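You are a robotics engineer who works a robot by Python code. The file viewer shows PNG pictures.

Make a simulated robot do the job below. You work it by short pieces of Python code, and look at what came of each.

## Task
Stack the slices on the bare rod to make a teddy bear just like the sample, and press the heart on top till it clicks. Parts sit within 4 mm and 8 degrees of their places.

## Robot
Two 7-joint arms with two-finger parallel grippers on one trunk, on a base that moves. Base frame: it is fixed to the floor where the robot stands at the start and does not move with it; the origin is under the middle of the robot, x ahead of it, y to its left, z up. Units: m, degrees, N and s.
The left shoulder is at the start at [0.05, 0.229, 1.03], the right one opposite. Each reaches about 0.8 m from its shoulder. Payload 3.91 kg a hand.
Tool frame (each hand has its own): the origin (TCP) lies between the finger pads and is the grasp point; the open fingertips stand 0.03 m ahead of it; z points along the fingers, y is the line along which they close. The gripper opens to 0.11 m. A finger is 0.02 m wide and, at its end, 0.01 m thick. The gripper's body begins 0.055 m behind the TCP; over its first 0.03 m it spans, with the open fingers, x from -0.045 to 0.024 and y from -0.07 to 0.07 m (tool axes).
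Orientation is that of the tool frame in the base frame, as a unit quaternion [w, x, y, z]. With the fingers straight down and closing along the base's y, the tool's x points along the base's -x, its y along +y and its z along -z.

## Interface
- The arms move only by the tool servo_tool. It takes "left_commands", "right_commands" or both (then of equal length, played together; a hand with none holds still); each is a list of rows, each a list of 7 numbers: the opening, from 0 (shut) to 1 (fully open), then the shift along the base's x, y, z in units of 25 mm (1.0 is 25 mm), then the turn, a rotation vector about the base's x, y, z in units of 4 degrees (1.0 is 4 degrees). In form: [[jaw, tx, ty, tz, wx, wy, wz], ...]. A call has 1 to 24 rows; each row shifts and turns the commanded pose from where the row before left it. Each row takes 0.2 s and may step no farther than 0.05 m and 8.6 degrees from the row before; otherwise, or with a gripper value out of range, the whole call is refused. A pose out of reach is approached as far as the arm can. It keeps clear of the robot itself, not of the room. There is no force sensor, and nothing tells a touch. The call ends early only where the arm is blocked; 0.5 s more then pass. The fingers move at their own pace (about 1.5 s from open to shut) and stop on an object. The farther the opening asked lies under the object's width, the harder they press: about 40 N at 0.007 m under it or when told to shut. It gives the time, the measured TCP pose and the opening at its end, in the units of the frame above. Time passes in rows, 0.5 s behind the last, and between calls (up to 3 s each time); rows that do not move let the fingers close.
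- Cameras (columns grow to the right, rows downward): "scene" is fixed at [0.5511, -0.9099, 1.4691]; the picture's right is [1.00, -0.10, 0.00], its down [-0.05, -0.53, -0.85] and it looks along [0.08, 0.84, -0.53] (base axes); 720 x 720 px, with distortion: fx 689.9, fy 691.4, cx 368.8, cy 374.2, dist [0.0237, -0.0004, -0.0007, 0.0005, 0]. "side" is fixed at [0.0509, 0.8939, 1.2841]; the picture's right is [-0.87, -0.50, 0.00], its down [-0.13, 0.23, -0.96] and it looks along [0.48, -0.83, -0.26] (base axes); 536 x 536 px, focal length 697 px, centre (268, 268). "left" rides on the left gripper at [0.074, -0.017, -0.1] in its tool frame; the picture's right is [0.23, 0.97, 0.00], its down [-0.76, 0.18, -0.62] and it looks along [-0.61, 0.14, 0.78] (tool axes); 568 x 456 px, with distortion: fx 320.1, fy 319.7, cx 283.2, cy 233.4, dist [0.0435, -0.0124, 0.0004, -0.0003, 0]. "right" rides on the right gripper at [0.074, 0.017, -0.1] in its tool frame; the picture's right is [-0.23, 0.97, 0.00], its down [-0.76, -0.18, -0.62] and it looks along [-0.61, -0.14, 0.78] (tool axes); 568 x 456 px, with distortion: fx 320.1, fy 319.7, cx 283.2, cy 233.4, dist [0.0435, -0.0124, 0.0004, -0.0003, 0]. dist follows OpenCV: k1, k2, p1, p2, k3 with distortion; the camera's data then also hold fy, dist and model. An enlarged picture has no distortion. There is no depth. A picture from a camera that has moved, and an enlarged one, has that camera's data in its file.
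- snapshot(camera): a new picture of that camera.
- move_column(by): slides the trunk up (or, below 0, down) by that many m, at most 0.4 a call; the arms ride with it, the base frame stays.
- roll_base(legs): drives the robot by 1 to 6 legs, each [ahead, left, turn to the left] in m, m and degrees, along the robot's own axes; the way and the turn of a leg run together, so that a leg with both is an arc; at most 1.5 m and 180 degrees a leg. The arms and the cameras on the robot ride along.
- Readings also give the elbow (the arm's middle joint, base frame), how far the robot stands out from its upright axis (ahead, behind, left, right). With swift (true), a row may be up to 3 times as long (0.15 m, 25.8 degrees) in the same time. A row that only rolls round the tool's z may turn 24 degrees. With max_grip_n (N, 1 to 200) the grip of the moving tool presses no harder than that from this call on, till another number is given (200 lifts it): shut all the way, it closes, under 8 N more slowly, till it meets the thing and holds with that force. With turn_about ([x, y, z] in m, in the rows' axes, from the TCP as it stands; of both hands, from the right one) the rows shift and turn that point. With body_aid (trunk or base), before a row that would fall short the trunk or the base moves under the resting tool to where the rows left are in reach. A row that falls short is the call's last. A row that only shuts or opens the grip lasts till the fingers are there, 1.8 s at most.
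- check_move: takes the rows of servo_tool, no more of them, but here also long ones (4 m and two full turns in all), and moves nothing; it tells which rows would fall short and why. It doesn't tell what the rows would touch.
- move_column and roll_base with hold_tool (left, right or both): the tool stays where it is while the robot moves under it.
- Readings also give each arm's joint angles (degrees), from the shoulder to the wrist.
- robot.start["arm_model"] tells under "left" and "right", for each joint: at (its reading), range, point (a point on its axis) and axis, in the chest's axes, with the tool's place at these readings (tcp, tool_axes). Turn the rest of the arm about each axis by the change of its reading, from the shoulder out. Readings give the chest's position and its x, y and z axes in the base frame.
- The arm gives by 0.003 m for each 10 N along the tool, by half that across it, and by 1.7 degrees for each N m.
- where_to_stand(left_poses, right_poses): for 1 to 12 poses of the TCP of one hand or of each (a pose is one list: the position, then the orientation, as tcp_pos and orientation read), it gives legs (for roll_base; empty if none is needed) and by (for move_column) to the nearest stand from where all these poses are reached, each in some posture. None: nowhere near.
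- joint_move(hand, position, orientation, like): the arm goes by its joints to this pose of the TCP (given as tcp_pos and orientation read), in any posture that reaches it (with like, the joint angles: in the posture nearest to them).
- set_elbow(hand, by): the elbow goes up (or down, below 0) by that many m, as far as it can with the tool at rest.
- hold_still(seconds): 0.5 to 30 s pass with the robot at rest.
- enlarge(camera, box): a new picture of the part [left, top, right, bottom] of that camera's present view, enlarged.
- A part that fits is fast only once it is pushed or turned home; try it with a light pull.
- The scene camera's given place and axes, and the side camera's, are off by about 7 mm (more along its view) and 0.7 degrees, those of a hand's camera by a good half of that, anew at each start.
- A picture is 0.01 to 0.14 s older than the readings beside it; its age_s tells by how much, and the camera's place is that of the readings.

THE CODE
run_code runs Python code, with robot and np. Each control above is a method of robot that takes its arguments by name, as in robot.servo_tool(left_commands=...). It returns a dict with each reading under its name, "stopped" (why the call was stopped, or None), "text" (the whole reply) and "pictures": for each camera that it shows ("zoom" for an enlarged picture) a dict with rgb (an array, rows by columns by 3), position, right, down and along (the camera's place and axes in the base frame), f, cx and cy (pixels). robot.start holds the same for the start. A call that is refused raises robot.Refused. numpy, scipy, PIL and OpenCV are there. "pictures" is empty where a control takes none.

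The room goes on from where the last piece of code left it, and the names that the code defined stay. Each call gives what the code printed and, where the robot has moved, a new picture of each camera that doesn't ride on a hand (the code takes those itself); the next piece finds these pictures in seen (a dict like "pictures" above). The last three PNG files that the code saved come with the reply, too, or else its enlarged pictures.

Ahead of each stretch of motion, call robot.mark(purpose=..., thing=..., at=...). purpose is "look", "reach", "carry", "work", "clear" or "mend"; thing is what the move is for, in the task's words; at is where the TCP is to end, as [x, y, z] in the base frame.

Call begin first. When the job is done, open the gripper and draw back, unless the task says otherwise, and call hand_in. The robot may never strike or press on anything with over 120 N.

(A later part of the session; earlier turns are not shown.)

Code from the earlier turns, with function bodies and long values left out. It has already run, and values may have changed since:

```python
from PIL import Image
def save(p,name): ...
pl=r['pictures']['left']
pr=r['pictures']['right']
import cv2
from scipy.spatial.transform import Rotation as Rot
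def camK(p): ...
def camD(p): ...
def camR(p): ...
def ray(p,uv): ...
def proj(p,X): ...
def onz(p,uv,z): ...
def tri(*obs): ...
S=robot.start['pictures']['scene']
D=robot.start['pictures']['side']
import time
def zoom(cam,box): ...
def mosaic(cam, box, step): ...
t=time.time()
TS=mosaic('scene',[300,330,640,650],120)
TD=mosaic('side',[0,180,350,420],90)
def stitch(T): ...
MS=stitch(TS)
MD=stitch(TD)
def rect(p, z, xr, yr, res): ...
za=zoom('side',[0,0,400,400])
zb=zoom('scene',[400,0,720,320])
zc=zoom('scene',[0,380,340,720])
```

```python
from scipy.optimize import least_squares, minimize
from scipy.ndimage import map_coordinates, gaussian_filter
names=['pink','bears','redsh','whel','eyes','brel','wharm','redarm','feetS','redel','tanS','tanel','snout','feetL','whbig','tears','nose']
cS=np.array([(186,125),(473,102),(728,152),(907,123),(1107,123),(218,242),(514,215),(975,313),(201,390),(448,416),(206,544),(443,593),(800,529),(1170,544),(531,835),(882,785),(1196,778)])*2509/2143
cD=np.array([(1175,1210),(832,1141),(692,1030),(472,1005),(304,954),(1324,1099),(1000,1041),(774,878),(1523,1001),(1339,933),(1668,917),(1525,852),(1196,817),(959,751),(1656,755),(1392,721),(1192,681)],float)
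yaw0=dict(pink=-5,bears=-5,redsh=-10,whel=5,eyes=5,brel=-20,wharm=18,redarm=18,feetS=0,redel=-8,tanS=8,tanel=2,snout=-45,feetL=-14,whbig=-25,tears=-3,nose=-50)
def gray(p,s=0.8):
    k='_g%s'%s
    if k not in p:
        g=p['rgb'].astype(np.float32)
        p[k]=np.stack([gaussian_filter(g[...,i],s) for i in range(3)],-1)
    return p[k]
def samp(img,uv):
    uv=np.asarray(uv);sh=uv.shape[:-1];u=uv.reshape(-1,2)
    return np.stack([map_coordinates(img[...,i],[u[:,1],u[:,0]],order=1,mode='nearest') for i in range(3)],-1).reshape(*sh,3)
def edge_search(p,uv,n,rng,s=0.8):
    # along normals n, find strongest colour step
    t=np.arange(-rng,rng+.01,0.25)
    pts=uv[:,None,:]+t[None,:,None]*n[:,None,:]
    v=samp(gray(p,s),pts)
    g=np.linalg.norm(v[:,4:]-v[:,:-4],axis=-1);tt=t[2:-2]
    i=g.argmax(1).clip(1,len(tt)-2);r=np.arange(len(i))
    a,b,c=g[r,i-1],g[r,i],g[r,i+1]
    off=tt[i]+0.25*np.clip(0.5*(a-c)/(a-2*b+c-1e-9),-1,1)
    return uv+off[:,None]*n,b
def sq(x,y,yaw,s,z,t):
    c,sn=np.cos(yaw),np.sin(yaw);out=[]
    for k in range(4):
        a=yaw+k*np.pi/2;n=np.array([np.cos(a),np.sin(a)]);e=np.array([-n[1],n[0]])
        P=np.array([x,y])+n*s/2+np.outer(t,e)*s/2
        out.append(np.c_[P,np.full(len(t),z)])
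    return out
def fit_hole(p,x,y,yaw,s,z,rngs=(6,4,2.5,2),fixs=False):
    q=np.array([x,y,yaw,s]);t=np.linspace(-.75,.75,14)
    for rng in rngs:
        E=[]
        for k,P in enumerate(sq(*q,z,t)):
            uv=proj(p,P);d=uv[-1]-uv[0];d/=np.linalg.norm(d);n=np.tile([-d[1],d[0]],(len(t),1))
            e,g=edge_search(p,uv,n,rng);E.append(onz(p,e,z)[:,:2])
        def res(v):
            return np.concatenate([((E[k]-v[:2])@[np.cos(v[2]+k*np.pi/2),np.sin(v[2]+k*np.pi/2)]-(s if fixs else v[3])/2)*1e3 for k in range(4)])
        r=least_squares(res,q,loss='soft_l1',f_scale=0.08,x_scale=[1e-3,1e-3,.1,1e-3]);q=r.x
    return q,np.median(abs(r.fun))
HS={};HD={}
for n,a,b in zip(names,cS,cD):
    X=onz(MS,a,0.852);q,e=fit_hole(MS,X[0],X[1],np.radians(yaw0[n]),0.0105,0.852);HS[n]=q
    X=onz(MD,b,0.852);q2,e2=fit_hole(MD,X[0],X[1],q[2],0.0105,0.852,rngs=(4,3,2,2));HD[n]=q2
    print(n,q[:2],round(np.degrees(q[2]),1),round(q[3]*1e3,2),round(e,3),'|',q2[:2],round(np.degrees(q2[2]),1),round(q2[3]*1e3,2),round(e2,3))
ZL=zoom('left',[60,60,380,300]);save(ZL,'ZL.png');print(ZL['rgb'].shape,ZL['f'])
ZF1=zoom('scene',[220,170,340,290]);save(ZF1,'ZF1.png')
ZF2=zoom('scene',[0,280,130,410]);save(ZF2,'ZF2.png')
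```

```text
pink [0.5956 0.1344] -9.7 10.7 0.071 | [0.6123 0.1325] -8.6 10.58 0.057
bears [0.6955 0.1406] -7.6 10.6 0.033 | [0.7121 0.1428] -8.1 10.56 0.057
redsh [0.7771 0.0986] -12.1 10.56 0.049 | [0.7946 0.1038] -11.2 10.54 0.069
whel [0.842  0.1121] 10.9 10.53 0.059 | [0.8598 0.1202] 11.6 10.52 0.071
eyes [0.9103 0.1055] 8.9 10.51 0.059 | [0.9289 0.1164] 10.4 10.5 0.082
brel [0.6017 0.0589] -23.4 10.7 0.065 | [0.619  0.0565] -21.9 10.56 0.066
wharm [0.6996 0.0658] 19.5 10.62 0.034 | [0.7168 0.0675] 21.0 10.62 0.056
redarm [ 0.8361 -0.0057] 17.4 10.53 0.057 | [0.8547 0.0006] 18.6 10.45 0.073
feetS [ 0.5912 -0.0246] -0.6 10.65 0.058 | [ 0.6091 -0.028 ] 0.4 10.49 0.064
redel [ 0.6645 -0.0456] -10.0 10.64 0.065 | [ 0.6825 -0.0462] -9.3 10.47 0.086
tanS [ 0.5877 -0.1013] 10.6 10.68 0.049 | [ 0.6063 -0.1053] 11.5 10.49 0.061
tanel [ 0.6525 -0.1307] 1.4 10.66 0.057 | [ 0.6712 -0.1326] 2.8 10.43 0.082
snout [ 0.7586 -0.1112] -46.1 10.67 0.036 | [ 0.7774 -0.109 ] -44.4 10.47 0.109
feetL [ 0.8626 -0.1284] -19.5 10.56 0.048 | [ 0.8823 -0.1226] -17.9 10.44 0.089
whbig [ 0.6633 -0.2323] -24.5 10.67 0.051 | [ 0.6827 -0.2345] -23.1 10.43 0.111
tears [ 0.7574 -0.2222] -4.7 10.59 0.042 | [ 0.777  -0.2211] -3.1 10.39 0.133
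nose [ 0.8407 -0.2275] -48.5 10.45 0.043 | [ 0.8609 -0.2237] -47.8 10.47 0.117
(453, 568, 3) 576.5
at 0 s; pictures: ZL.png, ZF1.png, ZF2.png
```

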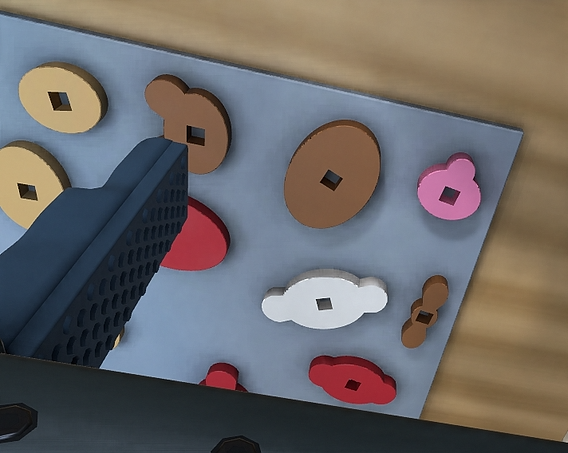

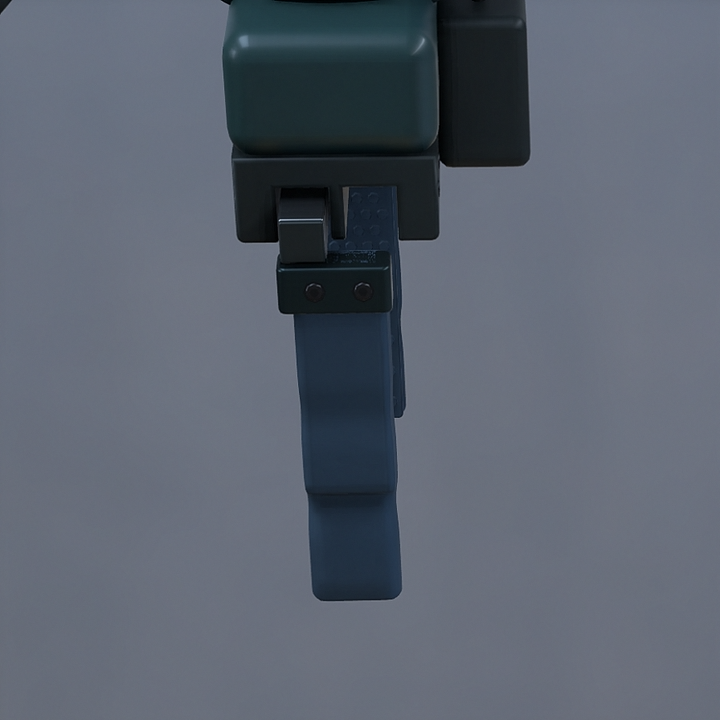

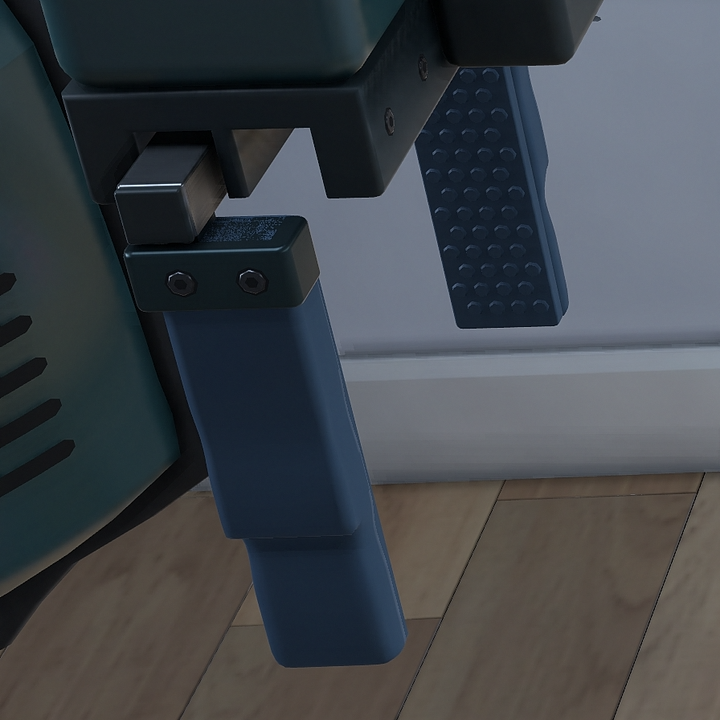

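```python
ZF3=zoom('side',[435,120,525,210]);save(ZF3,'ZF3.png')
ZF4=zoom('side',[200,165,290,255]);save(ZF4,'ZF4.png')
def mosaic2(cam,box,sw,sh):
    T=[]
    for y in range(box[1],box[3],sh-10):
        for x in range(box[0],box[2],sw-10):
            x0=min(x,568-sw);y0=min(y,456-sh)
            T.append(zoom(cam,[x0,y0,x0+sw,y0+sh]))
    return stitch(T)
ML0=mosaic2('left',[0,70,370,290],142,114);print(ML0['rgb'].shape)
MR0=mosaic2('right',[290,190,560,290],142,114);print(MR0['rgb'].shape)
save(ML0,'ML0.png')
st0=robot.start
```

```text
(1283, 1614, 3)
(453, 1092, 3)
at 0 s; pictures: ZF3.png, ZF4.png, ML0.png
```

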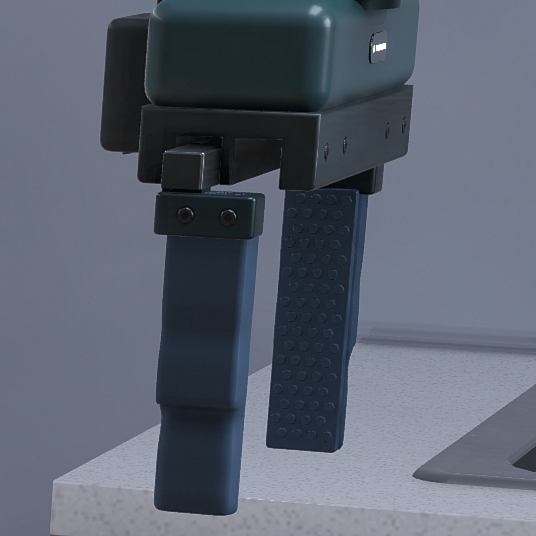

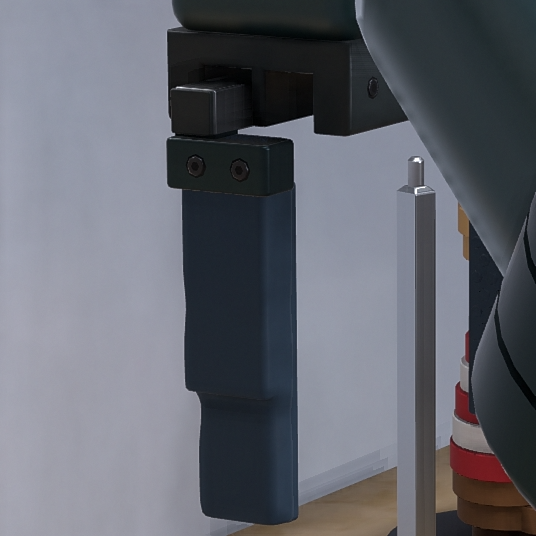

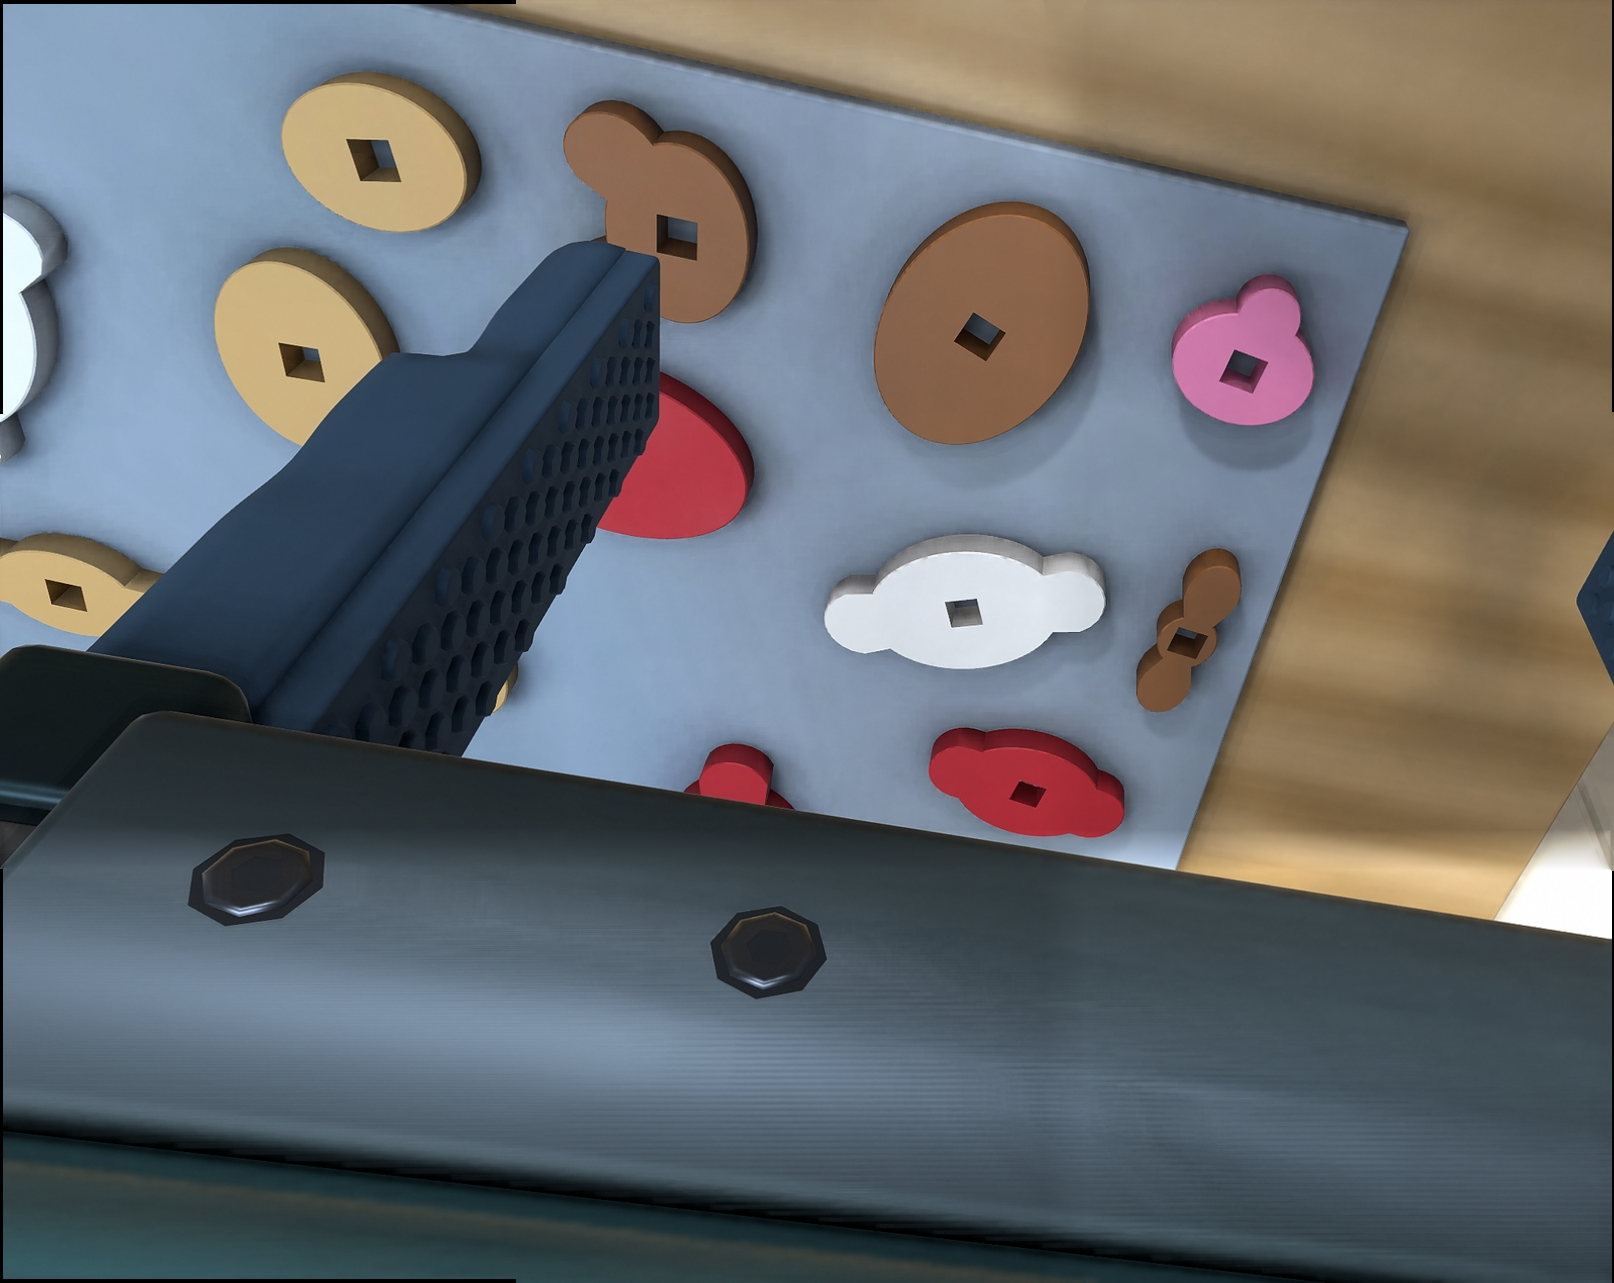

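```python
def q2R(q): return Rot.from_quat([q[1],q[2],q[3],q[0]]).as_matrix()
def R2q(R):
    q=Rot.from_matrix(R).as_quat();return [q[3],q[0],q[1],q[2]]
def toolpose(st,h): return np.array(st[h+'_tcp_pos'],float),q2R(st[h+'_orientation'])
def ncoord(p,uv):
    return cv2.undistortPoints(np.array(uv,float).reshape(-1,1,2),camK(p),camD(p)).reshape(2)
def orth(R):
    u,s,v=np.linalg.svd(R);return u@v
for h,p in(('left',pl),('right',pr)):
    t,R=toolpose(st0,h);print(h,R.T@(p['position']-t),'\n',camR(p)@R)
# observation: (cam, frame id, point key, normalised coords, sigma)
OBS=[];FR={}
FR[0]=dict(st=st0,left=(pl['position'],orth(camR(pl))),right=(pr['position'],orth(camR(pr))))
def addobs(cam,fr,key,p,uv,sig=1.0): OBS.append((cam,fr,key,ncoord(p,uv),sig/p['f']))
for n in names:
    addobs('scene',0,('hole',n),MS,proj(MS,[*HS[n][:2],0.852]),0.7 if n!='nose' else 2)
    addobs('side',0,('hole',n),MD,proj(MD,[*HD[n][:2],0.852]),0.9)
cL=dict(tanS=(374,160),feetS=(677,237),brel=(980,337),pink=(1244,371),tanel=(302,362),wharm=(964,613),bears=(1187,643),redsh=(1027,794),tears=(67,595))
for n,uv in cL.items():
    X=onz(ML0,uv,0.852);q,e=fit_hole(ML0,X[0],X[1],HS[n][2],0.0105,0.852,rngs=(4,3,2,2))
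    print(n,q[:2],round(np.degrees(q[2]),1),round(q[3]*1e3,2),round(e,3))
    addobs('left',0,('hole',n),ML0,proj(ML0,[*q[:2],0.852]),0.5)
k=2509/2143
addobs('scene',0,('mat',0),MS,np.array((51,108))*k,2);addobs('side',0,('mat',0),MD,(1251,1353),3);addobs('left',0,('mat',0),ML0,(1408,230),3)
addobs('scene',0,('mat',1),MS,np.array((1161,69))*k,2);addobs('side',0,('mat',1),MD,(60,1034),3)
addobs('scene',0,('mat',2),MS,np.array((1692,961))*k,2);addobs('side',0,('mat',2),MD,(1056,622),3)
addobs('scene',0,('mat',3),MS,np.array((101,1061))*k,2);addobs('side',0,('mat',3),MD,(2043,792),3)
addobs('scene',0,('rod','top'),MS,np.array((1275.5,617))*k,2);addobs('side',0,('rod','top'),ZF4,(415.5,157.5),1.5)
addobs('scene',0,('rod','bot'),MS,np.array((1142,1322))*k,5);addobs('side',0,('rod','bot'),MD,(1608,593),2.5)
# screws: key (scr, hand, sign x, sign y) in the tool frame
addobs('scene',0,('scr','left',1,-1),ZF1,(313.5,292));addobs('scene',0,('scr','left',-1,-1),ZF1,(363.5,291.5))
addobs('scene',0,('scr','right',1,-1),ZF2,(180,284));addobs('scene',0,('scr','right',-1,-1),ZF2,(252.5,282))
addobs('side',0,('scr','left',-1,1),ZF4,(195.5,165.5));addobs('side',0,('scr','left',1,1),ZF4,(239.5,170))
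addobs('side',0,('scr','right',-1,1),ZF3,(185,215));addobs('side',0,('scr','right',1,1),ZF3,(228.5,217.5))
# middle of the inner pad's tip edge
addobs('scene',0,('tip','right',0,1),ZF2,(508,327),2);addobs('side',0,('tip','right',0,-1),ZF3,(300,450),2)
CAM0={'scene':(S['position'],orth(camR(S))),'side':(D['position'],orth(camR(D)))}
def run_ba(x0=None,verbose=True):
    idx={};val=[];pri=[]
    def add(key,v,sig=None):
        idx[key]=slice(len(val),len(val)+len(v))
        if sig is not None:
            for i,(a,s) in enumerate(zip(v,sig)): pri.append((len(val)+i,a,s))
        val.extend(v)
    for c in('scene','side'): add(c,[0]*6,[.007,.007,.012]+[np.radians(.7)]*3)
    for c in('left','right'): add(c,[0]*6,[.004,.004,.005]+[np.radians(.45)]*3)
    add('zs',[0.852]);add('zm',[0.842]);add('rod',[0.785,-0.39,0.85,1.04]);add('scr',[0.006,0.015,-0.048])
    for n in names: add(('hole',n),list(HS[n][:2]+[0.008,0]))
    for i,v in enumerate([(.55,.175),(.95,.175),(.95,-.3),(.55,-.3)]): add(('mat',i),list(v))
    for f in FR:
        for h in('left','right'):
            if any(o[1]==f and(o[0]==h or (o[2][0] in('scr','tip') and o[2][1]==h)) for o in OBS):
                add(('n',f,h),[0]*6,[.0004]*3+[np.radians(.1)]*3)
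    for o in OBS:
        if o[2][0]=='pt' and o[2] not in idx: add(o[2],list(PT0[o[2][1]]))
    val=np.array(val,float);pri=np.array(pri);pi=pri[:,0].astype(int)
    if x0:
        for k_,s in idx.items():
            if k_ in x0: val[s]=x0[k_]
    def res(x):
        cache={}
        def tool(f,h):
            if (f,h,'t') not in cache:
                t,R=toolpose(FR[f]['st'],h);n=x[idx[('n',f,h)]]
                cache[f,h,'t']=(t+n[:3],Rot.from_rotvec(n[3:]).as_matrix()@R)
            return cache[f,h,'t']
        def cam(c,f):
            if c in CAM0: f=None
            if (c,f) not in cache:
                if c in CAM0: t,R=CAM0[c]
                else:
                    tt,Rt=tool(f,c);t=tt+Rt@MOUNT[c][0];R=MOUNT[c][1]@Rt.T
                d=x[idx[c]];cache[c,f]=(t+R.T@d[:3],Rot.from_rotvec(d[3:]).as_matrix()@R)
            return cache[c,f]
        out=[]
        for c,f,key,n,sig in OBS:
            if key[0]=='hole': X=np.r_[x[idx[key]],x[idx['zs']]]
            elif key[0]=='mat': X=np.r_[x[idx[key]],x[idx['zm']]]
            elif key[0]=='pt': X=x[idx[key]]
            elif key[0]=='rod':
                r=x[idx['rod']];X=np.array([r[0],r[1],r[3] if key[1]=='top' else r[2]])
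            else:
                t,R=tool(f,key[1]);w=FR[f]['st'][key[1]+'_gripper_width'];a,b,cz=x[idx['scr']]
                X=t+R@([key[2]*a,key[3]*(w/2+b),cz] if key[0]=='scr' else [0,key[3]*w/2,0.03])
            t,R=cam(c,f);v=R@(X-t);out.append((v[:2]/v[2]-n)/sig)
        return np.r_[np.concatenate(out),(x[pi]-pri[:,1])/pri[:,2]]
    r=least_squares(res,val,x_scale=0.001,loss='soft_l1',f_scale=2.0)
    sol={k_:r.x[s] for k_,s in idx.items()}
    cov=np.linalg.inv(r.jac.T@r.jac);sd=np.sqrt(np.diag(cov))
    if verbose:
        for k_ in('scene','side','left','right'): print(k_,sol[k_][:3]*1e3,np.degrees(sol[k_][3:]),'sd',sd[idx[k_]][:3]*1e3)
        for k_ in('zs','zm','rod','scr'): print(k_,sol[k_],sd[idx[k_]]*1e3)
        e=r.fun[:2*len(OBS)].reshape(-1,2);print('rms',np.sqrt((e**2).mean()))
        for o,ee in zip(OBS,e):
            if abs(ee).max()>2.2: print('  big',o[:3],ee)
    return sol
MOUNT={}
for h,p in(('left',pl),('right',pr)):
    t,R=toolpose(st0,h);MOUNT[h]=(R.T@(p['position']-t),orth(camR(p))@R)
PT0={}
SOL=run_ba()
print([SOL[('mat',i)] for i in range(4)])
```

```text
left [ 0.0751 -0.0164 -0.101 ] 
 [[ 0.2257  0.9742 -0.0005]
 [-0.7635  0.1767 -0.6211]
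 [-0.6049  0.1405  0.7837]]
right [ 0.0731  0.0185 -0.1   ] 
 [[-0.2274  0.9738  0.0033]
 [-0.7617 -0.1758 -0.6236]
 [-0.6067 -0.1443  0.7817]]
tanS [ 0.5935 -0.1007] 11.2 10.85 0.041
feetS [ 0.5966 -0.0223] 0.1 10.84 0.031
brel [0.6067 0.0633] -22.3 10.89 0.029
pink [0.6    0.1406] -8.5 10.87 0.033
tanel [ 0.6594 -0.1285] 2.1 10.85 0.054
wharm [0.7064 0.074 ] 20.0 10.83 0.057
bears [0.7017 0.1505] -8.1 10.85 0.055
redsh [0.7856 0.1104] -11.6 10.79 0.064
tears [ 0.7666 -0.2185] -4.1 10.79 0.055
scene [4.9737 0.9854 1.2736] [-0.3639 -0.0886  1.0259] sd [1.9946 1.0404 2.0478]
side [ 8.0022 -2.0276 -2.4502] [-0.0717  0.0071 -0.1272] sd [2.5844 0.9464 2.9005]
left [-4.7234  2.2827  2.965 ] [0.0727 0.166  0.1207] sd [0.7302 1.028  0.5828]
right [-0. -0. -0.] [0. 0. 0.] sd [4. 4. 5.]
zs [0.8584] [0.754]
zm [0.8469] [0.8584]
rod [ 0.7851 -0.396   0.8559  1.0521] [1.4424 1.2547 1.175  0.6561]
scr [ 0.0056  0.0155 -0.0483] [0.0762 0.8037 0.515 ]
rms 0.21805421927436267
[array([0.5561, 0.1687]), array([0.9556, 0.1724]), array([ 0.9597, -0.2862]), array([ 0.5606, -0.2911])]
at 0 s; pictures: none, as the robot has not moved
```

```python
def fix(p,c,st=None):
    q=dict(p)
    if c in CAM0: t,R=CAM0[c]
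    else:
        tt,Rt=toolpose(st,c) if isinstance(st,dict) else st
        t=tt+Rt@MOUNT[c][0];R=MOUNT[c][1]@Rt.T
    d=SOL[c];q['position']=t+R.T@d[:3];R=Rot.from_rotvec(d[3:]).as_matrix()@R
    q['right'],q['down'],q['along']=R
    return q
def rect2(p,c,yaw,z,half,res):
    # up in the picture = direction yaw, left = yaw+90
    a=np.arange(half[0],-half[0]-1e-9,-res);b=np.arange(half[1],-half[1]-1e-9,-res)
    A,B=np.meshgrid(a,b,indexing='ij')
    X=c[0]+A*np.cos(yaw)-B*np.sin(yaw);Y=c[1]+A*np.sin(yaw)+B*np.cos(yaw)
    P=np.stack([X,Y,np.full_like(X,z)],-1).reshape(-1,3)
    cc=(P-p['position'])@camR(p).T
    x=cc[:,0]/cc[:,2];y=cc[:,1]/cc[:,2]
    k1,k2,p1,p2,k3=camD(p);r2=x*x+y*y;g=1+k1*r2+k2*r2*r2
    xd=x*g+2*p1*x*y+p2*(r2+2*x*x);yd=y*g+p1*(r2+2*y*y)+2*p2*x*y
    u=(xd*p['f']+p['cx']).reshape(X.shape).astype(np.float32);v=(yd*p.get('fy',p['f'])+p['cy']).reshape(X.shape).astype(np.float32)
    return cv2.remap(p['rgb'],u,v,cv2.INTER_CUBIC)
MSf=fix(MS,'scene');MDf=fix(MD,'side');ZS=SOL['zs'][0]
front0=dict(feetS=270,feetL=250,brel=68,redel=170,whbig=65,redarm=108,wharm=20,redsh=168,whel=191,pink=171,tanS=191,snout=-45,nose=-48,eyes=189,tanel=92,tears=176,bears=82)
order=['feetS','feetL','brel','redel','whbig','redarm','wharm','redsh','whel','pink','tanS','snout','nose','eyes','tanel','tears','bears']
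PC={}
for n in order:
    x,y=SOL[('hole',n)]
    q,e=fit_hole(MSf,x,y,np.radians(front0[n]),0.0105,ZS,rngs=(5,3,2,2));q2,e2=fit_hole(MDf,x,y,q[2],0.0105,ZS,rngs=(3,2,2))
    PC[n]=dict(c=np.array([x,y]),yaw=(q[2]+q2[2])/2 if n!='nose' else q2[2])
    print(n,PC[n]['c'],np.degrees([q[2],q2[2]]),q[3],q2[3])
def sheet(p,ns,res=0.00025,half=(0.04,0.056)):
    ims=[]
    for n in ns:
        im=rect2(p,PC[n]['c'],PC[n]['yaw'],ZS,half,res).copy()
        h,w=im.shape[:2]
        cv2.line(im,(w//2,0),(w//2,h),(0,255,0),1);cv2.line(im,(0,h//2),(w,h//2),(0,255,0),1)
        for k_ in range(-5,6):
            cv2.line(im,(w//2+int(k_*0.01/res),h//2-4),(w//2+int(k_*0.01/res),h//2+4),(0,255,0),1)
            cv2.line(im,(w//2-4,h//2+int(k_*0.01/res)),(w//2+4,h//2+int(k_*0.01/res)),(0,255,0),1)
        cv2.putText(im,n,(5,20),0,0.7,(255,255,0),2);ims.append(im)
    while len(ims)%4: ims.append(ims[0]*0)
    return np.vstack([np.hstack(ims[i:i+4]) for i in range(0,len(ims),4)])
Image.fromarray(sheet(MSf,order)).save('shS.png')
```

```text
feetS [ 0.5989 -0.0255] [270.2724 270.3922] 0.010643628565669363 0.010462525779257173
feetL [ 0.8719 -0.1215] [251.4457 251.9711] 0.010629839550031106 0.01041734618265868
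brel [0.6087 0.0584] [67.6483 67.4874] 0.010666642122401551 0.01051873170199519
redel [ 0.6721 -0.0443] [171.1544 170.5087] 0.010654379117957545 0.010444267863267907
whbig [ 0.6723 -0.2315] [66.4154 66.9402] 0.010664234125181069 0.010401517091212098
redarm [0.8443 0.0014] [108.5385 108.5175] 0.010669946816277831 0.010443892238822637
wharm [0.7065 0.0688] [20.4826 20.8994] 0.010675209208925774 0.010574859315486945
redsh [0.7842 0.1045] [168.7853 168.421 ] 0.010618912855526087 0.010509828286213042
whel [0.8495 0.1204] [191.7436 191.5868] 0.010656873320982977 0.010520686384244455
pink [0.602 0.134] [171.5462 171.2633] 0.010682599845233266 0.010553233510468347
tanS [ 0.596  -0.1025] [191.563  191.5564] 0.010665299249799799 0.010448495188503229
snout [ 0.7669 -0.1073] [-45.0878 -44.8785] 0.010727983020070322 0.010466061489944986
nose [ 0.8503 -0.2219] [-48.0759 -47.7327] 0.010578091103413819 0.010439874612184251
eyes [0.9187 0.1163] [189.7434 190.2442] 0.010671157342402992 0.010489680125493837
tanel [ 0.6608 -0.13  ] [92.3499 92.2789] 0.01066319378006572 0.010423866766301016
tears [ 0.7664 -0.2188] [176.2123 176.6668] 0.010619506998218013 0.010370140922681749
bears [0.7018 0.1438] [83.5359 81.9424] 0.010645507311958648 0.01052270340534998
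at 0 s; pictures: shS.png
```

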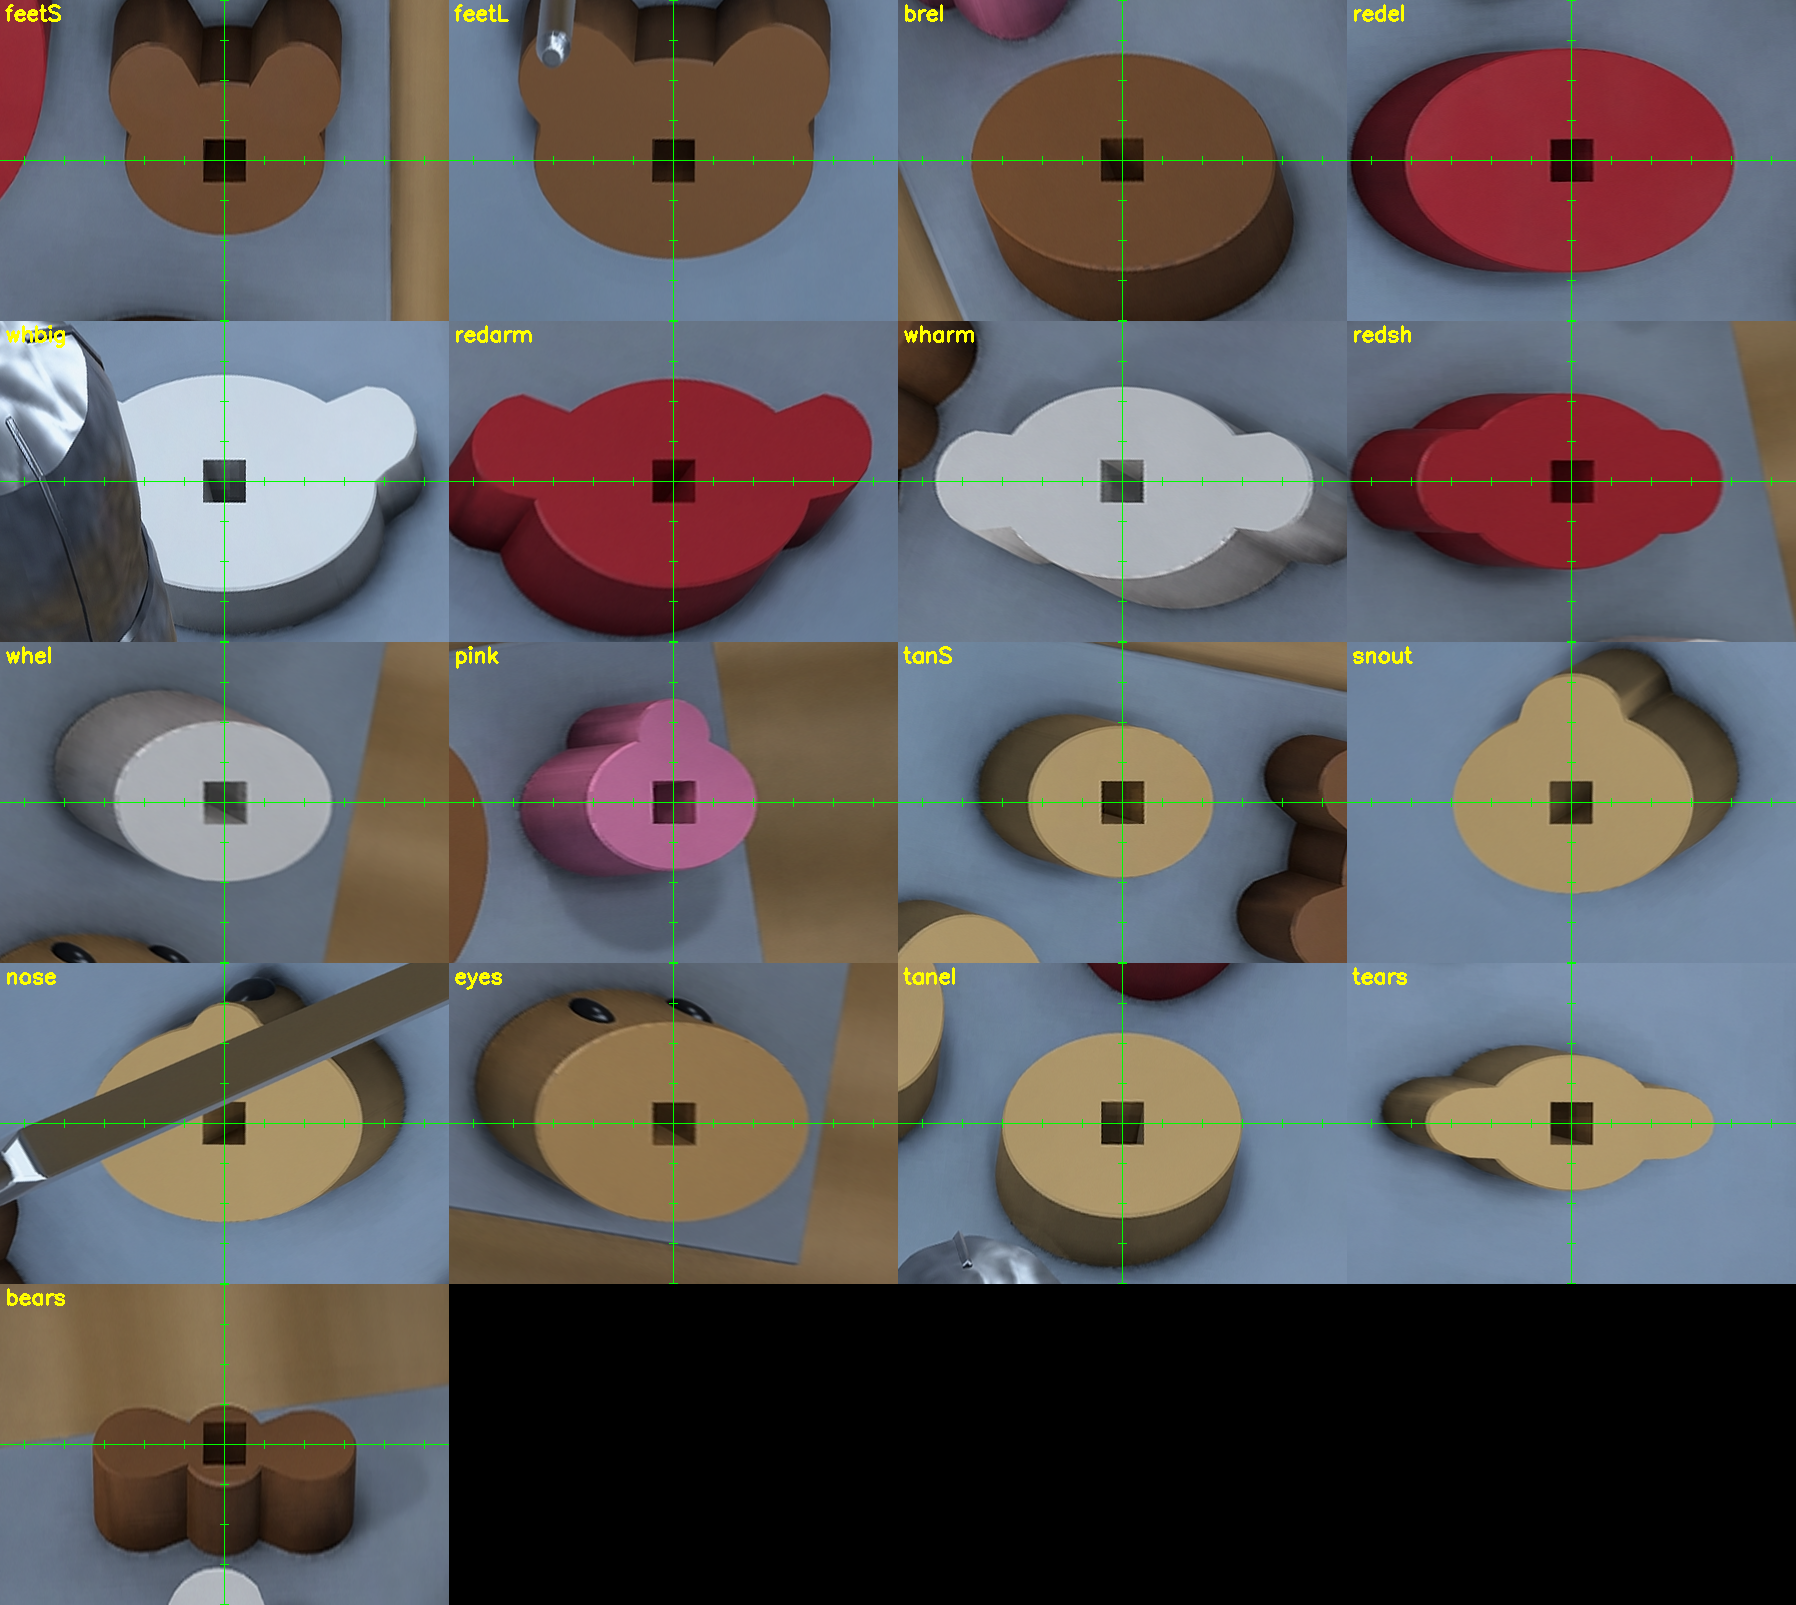

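```python
zaf=fix(za,'side');zbf=fix(zb,'scene');Sf=fix(S,'scene');Df=fix(D,'side')
def line2(p1,a1,p2,a2):
    n1=np.cross(*ray(p1,a1));n2=np.cross(*ray(p2,a2));out=[]
    for y in(0.1,-0.4):
        A=np.array([n1,n2,[0,1,0]]);out.append(np.linalg.solve(A,[n1@p1['position'],n2@p2['position'],y]))
    return out
print('shelf lower front',line2(zbf,[(38,15),(720,372)],zaf,[(65,0),(492,52)]))
print('lamp lower',line2(zbf,[(75,57),(720,430)],zaf,[(77,22),(460,57)]))
print('lamp end',tri((zbf,(75,57)),(zaf,(65,20))))
print('wall',onz(Sf,[(523,312),(720,600)],0.841))
print('table edge',onz(Sf,[(255,321),(225,720)],0.841))
print('bottle top',tri((Sf,(365,470)),(Df,(376,152))))
zr=fix(zoom('scene',[490,430,610,550]),'scene');save(zr,'zr.png')
zh=fix(zoom('scene',[270,450,390,570]),'scene')
zk=fix(zoom('side',[270,80,360,170]),'side');save(zk,'zk.png')
rod=SOL['rod']
im=np.hstack([rect2(MSf,rod[:2],0,rod[2],(0.07,0.07),0.0002),rect2(MDf,rod[:2],0,rod[2],(0.07,0.07),0.0002)])
Image.fromarray(im).save('rb.png')
```

```text
shelf lower front [array([0.745 , 0.1   , 1.3813]), array([ 0.7484, -0.4   ,  1.3815])]
lamp lower [array([0.7549, 0.1   , 1.3644]), array([ 0.7568, -0.4   ,  1.3664])]
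lamp end (array([0.7541, 0.2191, 1.3644]), [array([ 0. , -0.5]), array([0. , 0.3])])
wall [[ 0.9884  0.3101  0.841 ]
 [ 1.0098 -0.4138  0.841 ]]
table edge [[ 0.4516  0.3025  0.841 ]
 [ 0.4647 -0.5147  0.841 ]]
bottle top (array([ 0.5933, -0.5131,  1.1355]), [array([-0.9,  0.6]), array([-0.4, -0.2])])
at 0 s; pictures: zr.png, zk.png, rb.png
```

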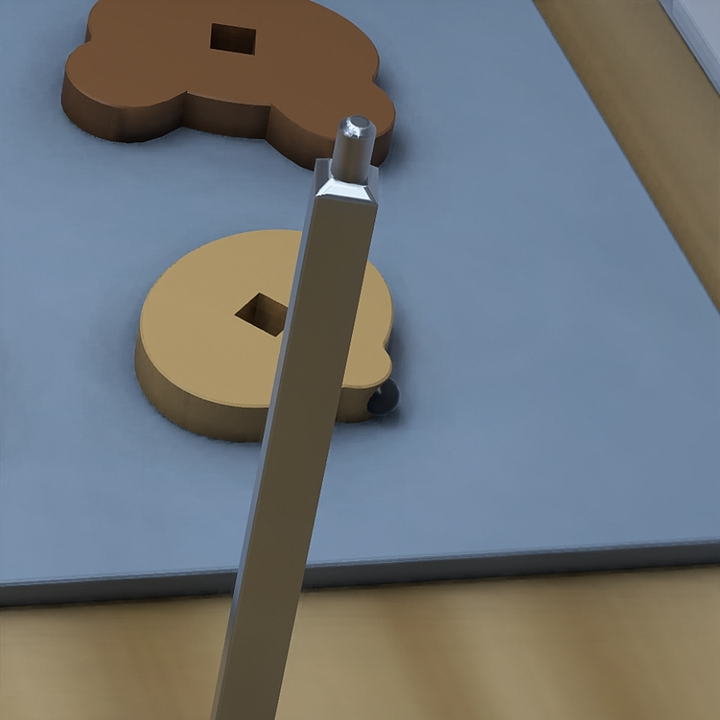

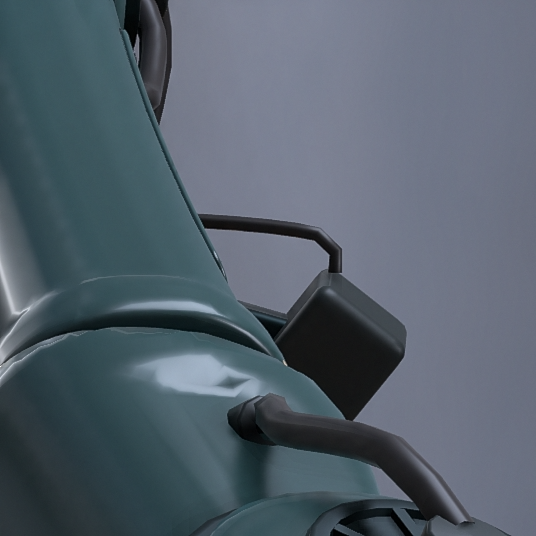

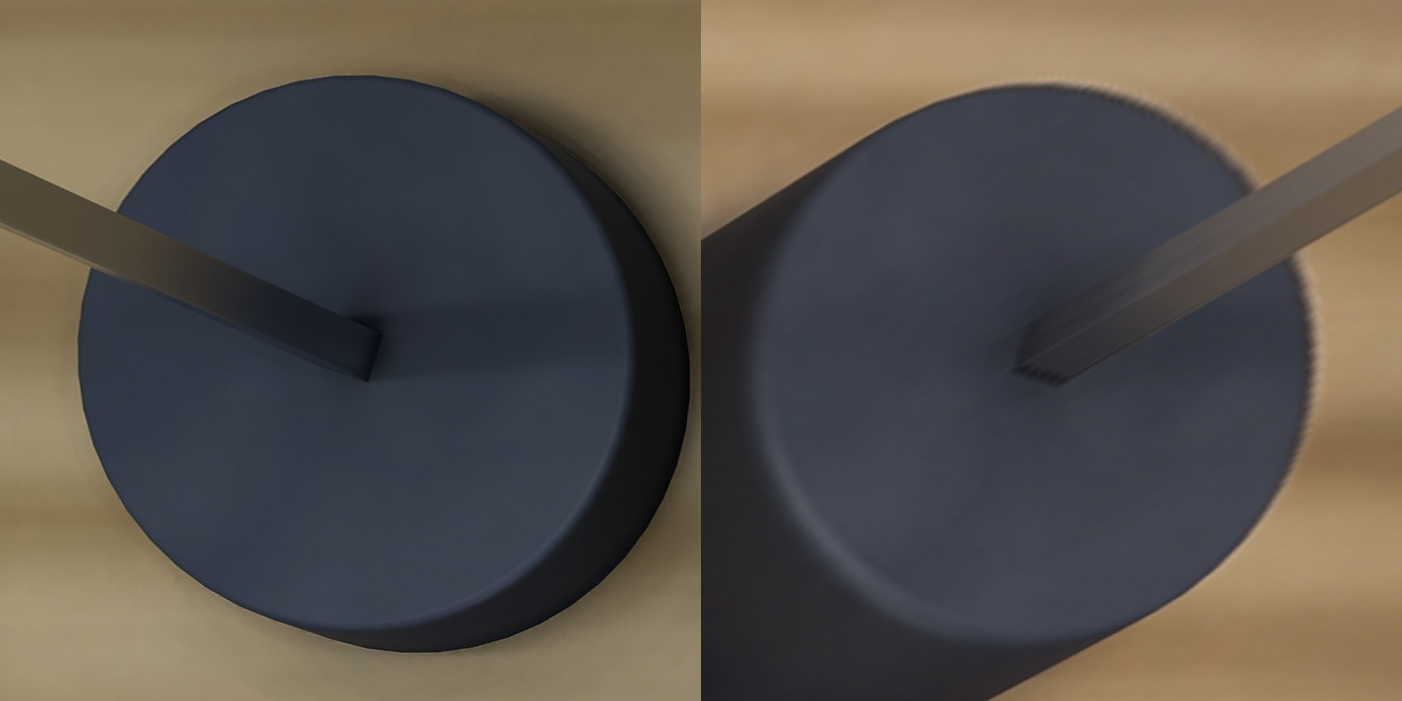

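```python
def fit_rod(pics,q,z0,z1,verbose=True,rngs=(5,3,2),s_fix=None):
    # q = x,y,yaw,s ; uses the two silhouette edges (and the inner edge) in each picture
    q=np.array(q,float);zs=np.linspace(z0,z1,30)
    def corner(v,k): a=v[2]+np.pi/4+k*np.pi/2;return v[:2]+(s_fix or v[3])/np.sqrt(2)*np.array([np.cos(a),np.sin(a)])
    for rng in rngs:
        E=[]
        for p in pics:
            ds=[np.linalg.norm(corner(q,k)-p['position'][:2]) for k in range(4)]
            for k in range(4):
                if k==np.argmax(ds): continue
                uv=proj(p,np.c_[np.tile(corner(q,k),(len(zs),1)),zs]);d=uv[-1]-uv[0];d/=np.linalg.norm(d)
                ok=(uv[:,0]>6)&(uv[:,1]>6)&(uv[:,0]<p['rgb'].shape[1]-6)&(uv[:,1]<p['rgb'].shape[0]-6)
                e,g=edge_search(p,uv[ok],np.tile([-d[1],d[0]],(ok.sum(),1)),rng);r=ray(p,e)[:,:2];r/=np.linalg.norm(r,axis=1)[:,None]
                E.append((p,k,r))
        def res(v): 
            return np.concatenate([(r[:,0]*(corner(v,k)-p['position'][:2])[1]-r[:,1]*(corner(v,k)-p['position'][:2])[0])*1e3 for p,k,r in E])
        r=least_squares(res,q,loss='soft_l1',f_scale=0.1,x_scale=[1e-3,1e-3,.1,1e-3]);q=r.x
    if verbose:
        i=0
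        for p,k,rr in E: print('  edge',k,np.median(r.fun[i:i+len(rr)]).round(3),r.fun[i:i+len(rr)].std().round(3));i+=len(rr)
    return q
rq=fit_rod([MSf,MDf],[rod[0],rod[1],np.radians(-17),0.0097],0.88,1.03);print(rq,np.degrees(rq[2]))
print(onz(zr,[(316,195),(377,205)],1.038), tri((zr,(346.5,200)),(fix(ZF4,'side'),(418,190)))[0])
AM=robot.start['arm_model']
def fk(h,q,full=False):
    m=AM[h];R=np.eye(3);t=np.zeros(3);pts=[];axs=[]
    for i in range(7):
        p=R@m['point'][i]+t;a=R@m['axis'][i];a=a/np.linalg.norm(a);pts.append(p);axs.append(a)
        th=np.radians(q[i]-m['at'][i]);K=np.array([[0,-a[2],a[1]],[a[2],0,-a[0]],[-a[1],a[0],0]])
        Ri=np.eye(3)+np.sin(th)*K+(1-np.cos(th))*K@K
        R=Ri@R;t=Ri@(t-p)+p
    tcp=R@m['tcp']+t;Rt=R@orth(np.array(m['tool_axes']).T)
    return (tcp,Rt,np.array(pts),np.array(axs)) if full else (tcp,Rt)
t,R,P,A=fk('left',[0]*7,True);print(t,R,P,A,sep='\n')
```

```text
edge 1 -0.007 0.042
  edge 2 0.007 0.044
  edge 3 -0.007 0.045
  edge 0 0.009 0.109
  edge 1 -0.034 0.078
  edge 2 0.044 0.115
[ 0.7851 -0.3961 -0.32    0.01  ] -18.333373129067184
[[ 0.7803 -0.3964  1.038 ]
 [ 0.7895 -0.3996  1.038 ]] [ 0.785  -0.3989  1.0395]
[ 0.0502  0.229  -0.8   ]
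[[-1.      0.0001 -0.0001]
 [ 0.0001  1.     -0.0001]
 [ 0.0001 -0.0001 -1.    ]]
[[ 0.05    0.1646  0.    ]
 [ 0.05    0.229   0.    ]
 [ 0.05    0.229  -0.093 ]
 [ 0.07    0.229  -0.31  ]
 [ 0.0501  0.229  -0.4061]
 [ 0.0501  0.2289 -0.61  ]
 [ 0.0502  0.2289 -0.665 ]]
[[ 0.     -1.      0.    ]
 [ 1.      0.     -0.0001]
 [ 0.0001  0.      1.    ]
 [-0.     -1.     -0.    ]
 [-0.      0.      1.    ]
 [-0.     -1.      0.    ]
 [ 0.0001  0.0001  1.    ]]
at 0 s; pictures: none, as the robot has not moved
```

```python
LO=np.array([r[0] for r in AM['left']['range']]);HI=np.array([r[1] for r in AM['left']['range']])
def Rz(a): c,s=np.cos(a),np.sin(a);return np.array([[c,-s,0],[s,c,0],[0,0,1.]])
def Ry(a): c,s=np.cos(a),np.sin(a);return np.array([[c,0,s],[0,1.,0],[-s,0,c]])
def Rx(a): c,s=np.cos(a),np.sin(a);return np.array([[1.,0,0],[0,c,-s],[0,s,c]])
R0=np.diag([-1.,1,-1]);SW=np.radians(np.arange(-180,180,4.))
def ik(t,R,br=1):
    # left arm, chest frame; returns joint sets over the elbow's swivel, elbows, wrist
    sh=np.array([0.05,0.229,0]);w=t-0.19*R[:,2];v=w-sh;L=np.linalg.norm(v)
    a=np.hypot(.31,.02);b=np.hypot(.30,.02)
    if L>0.6085: return None
    q4=np.arccos((L*L-a*a-b*b)/(2*a*b))-np.arctan2(.02,.31)-np.arctan2(.02,.3)
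    e0=np.array([.02,0,-.31]);w0=e0+Ry(-q4)@np.array([-.02,0,-.3])
    u0=w0/np.linalg.norm(w0);n0=np.array([0,1.,0]);B0=np.c_[u0,n0,np.cross(u0,n0)]
    u=v/L;h=np.cross([0,0,1.],u);h/=np.linalg.norm(h);k=np.cross(u,h)
    n=np.outer(np.cos(SW),h)+np.outer(np.sin(SW),k)
    B=np.stack([np.tile(u,(len(SW),1)),n,np.cross(u,n)],-1);R3=B@B0.T
    out=[]
    # R3=Ry(-q1)Rx(q2)Rz(q3)
    for sg in(1,-1):
        s2=-R3[:,1,2];c2=sg*np.sqrt(np.clip(1-s2*s2,0,1));q2=np.arctan2(s2,c2)
        q1=-np.arctan2(sg*R3[:,0,2],sg*R3[:,2,2]);q3=np.arctan2(sg*R3[:,1,0],sg*R3[:,1,1])
        M=np.transpose(R3@Ry(-q4),(0,2,1))@(R@R0.T)  # Rz(q5)Ry(-q6)Rz(q7)
        q6=br*np.arccos(np.clip(M[:,2,2],-1,1));s=-br
        q5=np.arctan2(s*M[:,1,2],s*M[:,0,2]);q7=np.arctan2(s*M[:,2,1],-s*M[:,2,0])
        out.append(np.degrees(np.c_[q1,q2,q3,np.full(len(SW),q4),q5,q6,q7]))
    return np.vstack(out),np.vstack([sh+R3@e0]*2),w
t,R=fk('left',AM['left']['at']);Q,E,w=ik(t,R);i=np.argmin(np.linalg.norm(E-[0.3293,0.2779,0.127],axis=1));print(Q[i])
def Rtool(psi,th,top=True):
    # heading psi, tilt th (deg); camera on the upper side if top
    return Rz(np.radians(psi))@Ry(-np.radians(th))@(np.diag([1.,-1,-1]) if top else R0)
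print(Rtool(0,45))
def margin(t,R,stand,br=1,ret=False):
    bx,by,hd,hz=stand;Rb=Rz(np.radians(hd));o=np.array([bx,by,hz])
    r=ik(Rb.T@(t-o),Rb.T@R,br)
    if r is None: return (-99,None,None) if ret else -99
    Q,E,w=r;m=np.minimum(Q-LO,HI-Q);m[:,3]=np.minimum(m[:,3],40)-5;m=m.min(1)
    Ew=E@Rb.T+o
    m[(Ew[:,2]<0.95)|(E[:,1]<0.10)&(E[:,0]<0.25)]=-50
    i=m.argmax()
    return (m[i],Q[i],Ew[i]) if ret else m[i]
GO=dict(feetS=.017,feetL=.021,whbig=.013,redarm=.009)
FRONT=np.degrees(rq[2])+180
SYM=['brel','redel','wharm','redsh','whel','tanS','tanel','tears','bears']
def tcp_for(c,zc,psi,th,off,top=True):
    R=Rtool(psi,th,top);hd=np.array([np.cos(np.radians(psi)),np.sin(np.radians(psi)),0])
    g=np.r_[c,zc]-off*hd
    return g-R@np.array([-0.004 if top else .004,0,0.024]),R
def piece_opts(n,stand,ths=None):
    k=order.index(n);out=[]
    for flip in([0,180] if n in SYM else [0]):
        for rho in([180,90] if n in SYM+['snout','nose'] else [180]):
            for th in(ths or([45] if k<7 else [45,30] if k<11 else [45,30,15,0])):
                pp=(np.degrees(PC[n]['yaw'])+flip+rho+180)%360-180;pr_=(FRONT+rho+180)%360-180;off=GO.get(n,0)
                ms=[margin(*tcp_for(PC[n]['c'],0.853,pp,th,off),stand),margin(*tcp_for(rq[:2],1.065,pr_,th,off),stand),margin(*tcp_for(rq[:2],0.863+0.011*k,pr_,th,off),stand)]
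                out.append((round(min(ms)),round(pp),round(pr_),th,[round(m) for m in ms]))
    return sorted(out,reverse=True)
res_=[]
t0=time.time()
for bx in(0.17,0.21):
  for by in(-0.2,-0.3,-0.4,-0.5):
    for hd in(0,-20,-40):
      for hz in(1.13,1.2,1.27):
        st_=(bx,by,hd,hz);ms=[piece_opts(n,st_)[0][0] for n in order];res_.append((min(ms),sum(m<3 for m in ms),st_,ms))
print(time.time()-t0)
for r in sorted(res_,key=lambda r:(-r[0]))[:10]: print(r)
print()
for r in sorted(res_,key=lambda r:(r[1],-sum(r[3])))[:10]: print(r)
```

```text
[ 115.2037    5.4533  -80.0265   42.8957  -80.7487  116.3394 -138.1628]
[[ 0.7071  0.      0.7071]
 [ 0.     -1.      0.    ]
 [ 0.7071  0.     -0.7071]]
24.966951608657837
(13, 0, (0.21, -0.4, -20, 1.13), [13, 19, 35, 33, 26, 15, 35, 35, 35, 35, 35, 32, 32, 35, 35, 35, 35])
(11, 0, (0.17, -0.3, -40, 1.13), [11, 21, 35, 35, 26, 28, 35, 35, 35, 35, 35, 33, 33, 35, 35, 35, 35])
(11, 0, (0.21, -0.3, -20, 1.27), [11, 11, 29, 31, 15, 16, 35, 35, 35, 35, 35, 35, 35, 28, 35, 35, 35])
(10, 0, (0.17, -0.2, -40, 1.27), [10, 16, 30, 32, 19, 20, 35, 35, 35, 27, 35, 35, 35, 35, 35, 35, 35])
(10, 0, (0.17, -0.3, -40, 1.2), [10, 11, 34, 35, 16, 18, 35, 35, 35, 31, 34, 35, 35, 35, 35, 35, 35])
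(8, 0, (0.21, -0.2, -40, 1.2), [8, 20, 28, 35, 23, 24, 30, 35, 35, 21, 35, 35, 35, 35, 35, 35, 35])
(8, 0, (0.21, -0.2, -40, 1.27), [8, 14, 27, 35, 18, 19, 34, 35, 35, 21, 35, 35, 35, 35, 35, 35, 35])
(8, 0, (0.21, -0.3, -40, 1.13), [8, 18, 35, 34, 24, 26, 33, 35, 35, 29, 30, 29, 33, 33, 32, 35, 35])
(8, 0, (0.21, -0.4, -40, 1.13), [8, 10, 35, 33, 17, 17, 35, 35, 35, 28, 28, 30, 32, 29, 32, 35, 35])
(7, 0, (0.17, -0.3, -20, 1.2), [7, 18, 25, 24, 25, 15, 28, 35, 35, 35, 33, 33, 33, 35, 35, 35, 35])

(11, 0, (0.17, -0.3, -40, 1.13), [11, 21, 35, 35, 26, 28, 35, 35, 35, 35, 35, 33, 33, 35, 35, 35, 35])
(13, 0, (0.21, -0.4, -20, 1.13), [13, 19, 35, 33, 26, 15, 35, 35, 35, 35, 35, 32, 32, 35, 35, 35, 35])
(6, 0, (0.17, -0.3, -20, 1.13), [6, 27, 26, 30, 32, 26, 30, 35, 35, 33, 30, 29, 30, 35, 35, 35, 33])
(10, 0, (0.17, -0.2, -40, 1.27), [10, 16, 30, 32, 19, 20, 35, 35, 35, 27, 35, 35, 35, 35, 35, 35, 35])
(10, 0, (0.17, -0.3, -40, 1.2), [10, 11, 34, 35, 16, 18, 35, 35, 35, 31, 34, 35, 35, 35, 35, 35, 35])
(8, 0, (0.21, -0.2, -40, 1.2), [8, 20, 28, 35, 23, 24, 30, 35, 35, 21, 35, 35, 35, 35, 35, 35, 35])
(8, 0, (0.21, -0.3, -40, 1.13), [8, 18, 35, 34, 24, 26, 33, 35, 35, 29, 30, 29, 33, 33, 32, 35, 35])
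(8, 0, (0.21, -0.2, -40, 1.27), [8, 14, 27, 35, 18, 19, 34, 35, 35, 21, 35, 35, 35, 35, 35, 35, 35])
(11, 0, (0.21, -0.3, -20, 1.27), [11, 11, 29, 31, 15, 16, 35, 35, 35, 35, 35, 35, 35, 28, 35, 35, 35])
(5, 0, (0.21, -0.2, -40, 1.13), [5, 20, 29, 35, 30, 31, 30, 35, 35, 14, 30, 30, 31, 35, 30, 35, 35])
at 0 s; pictures: none, as the robot has not moved
```

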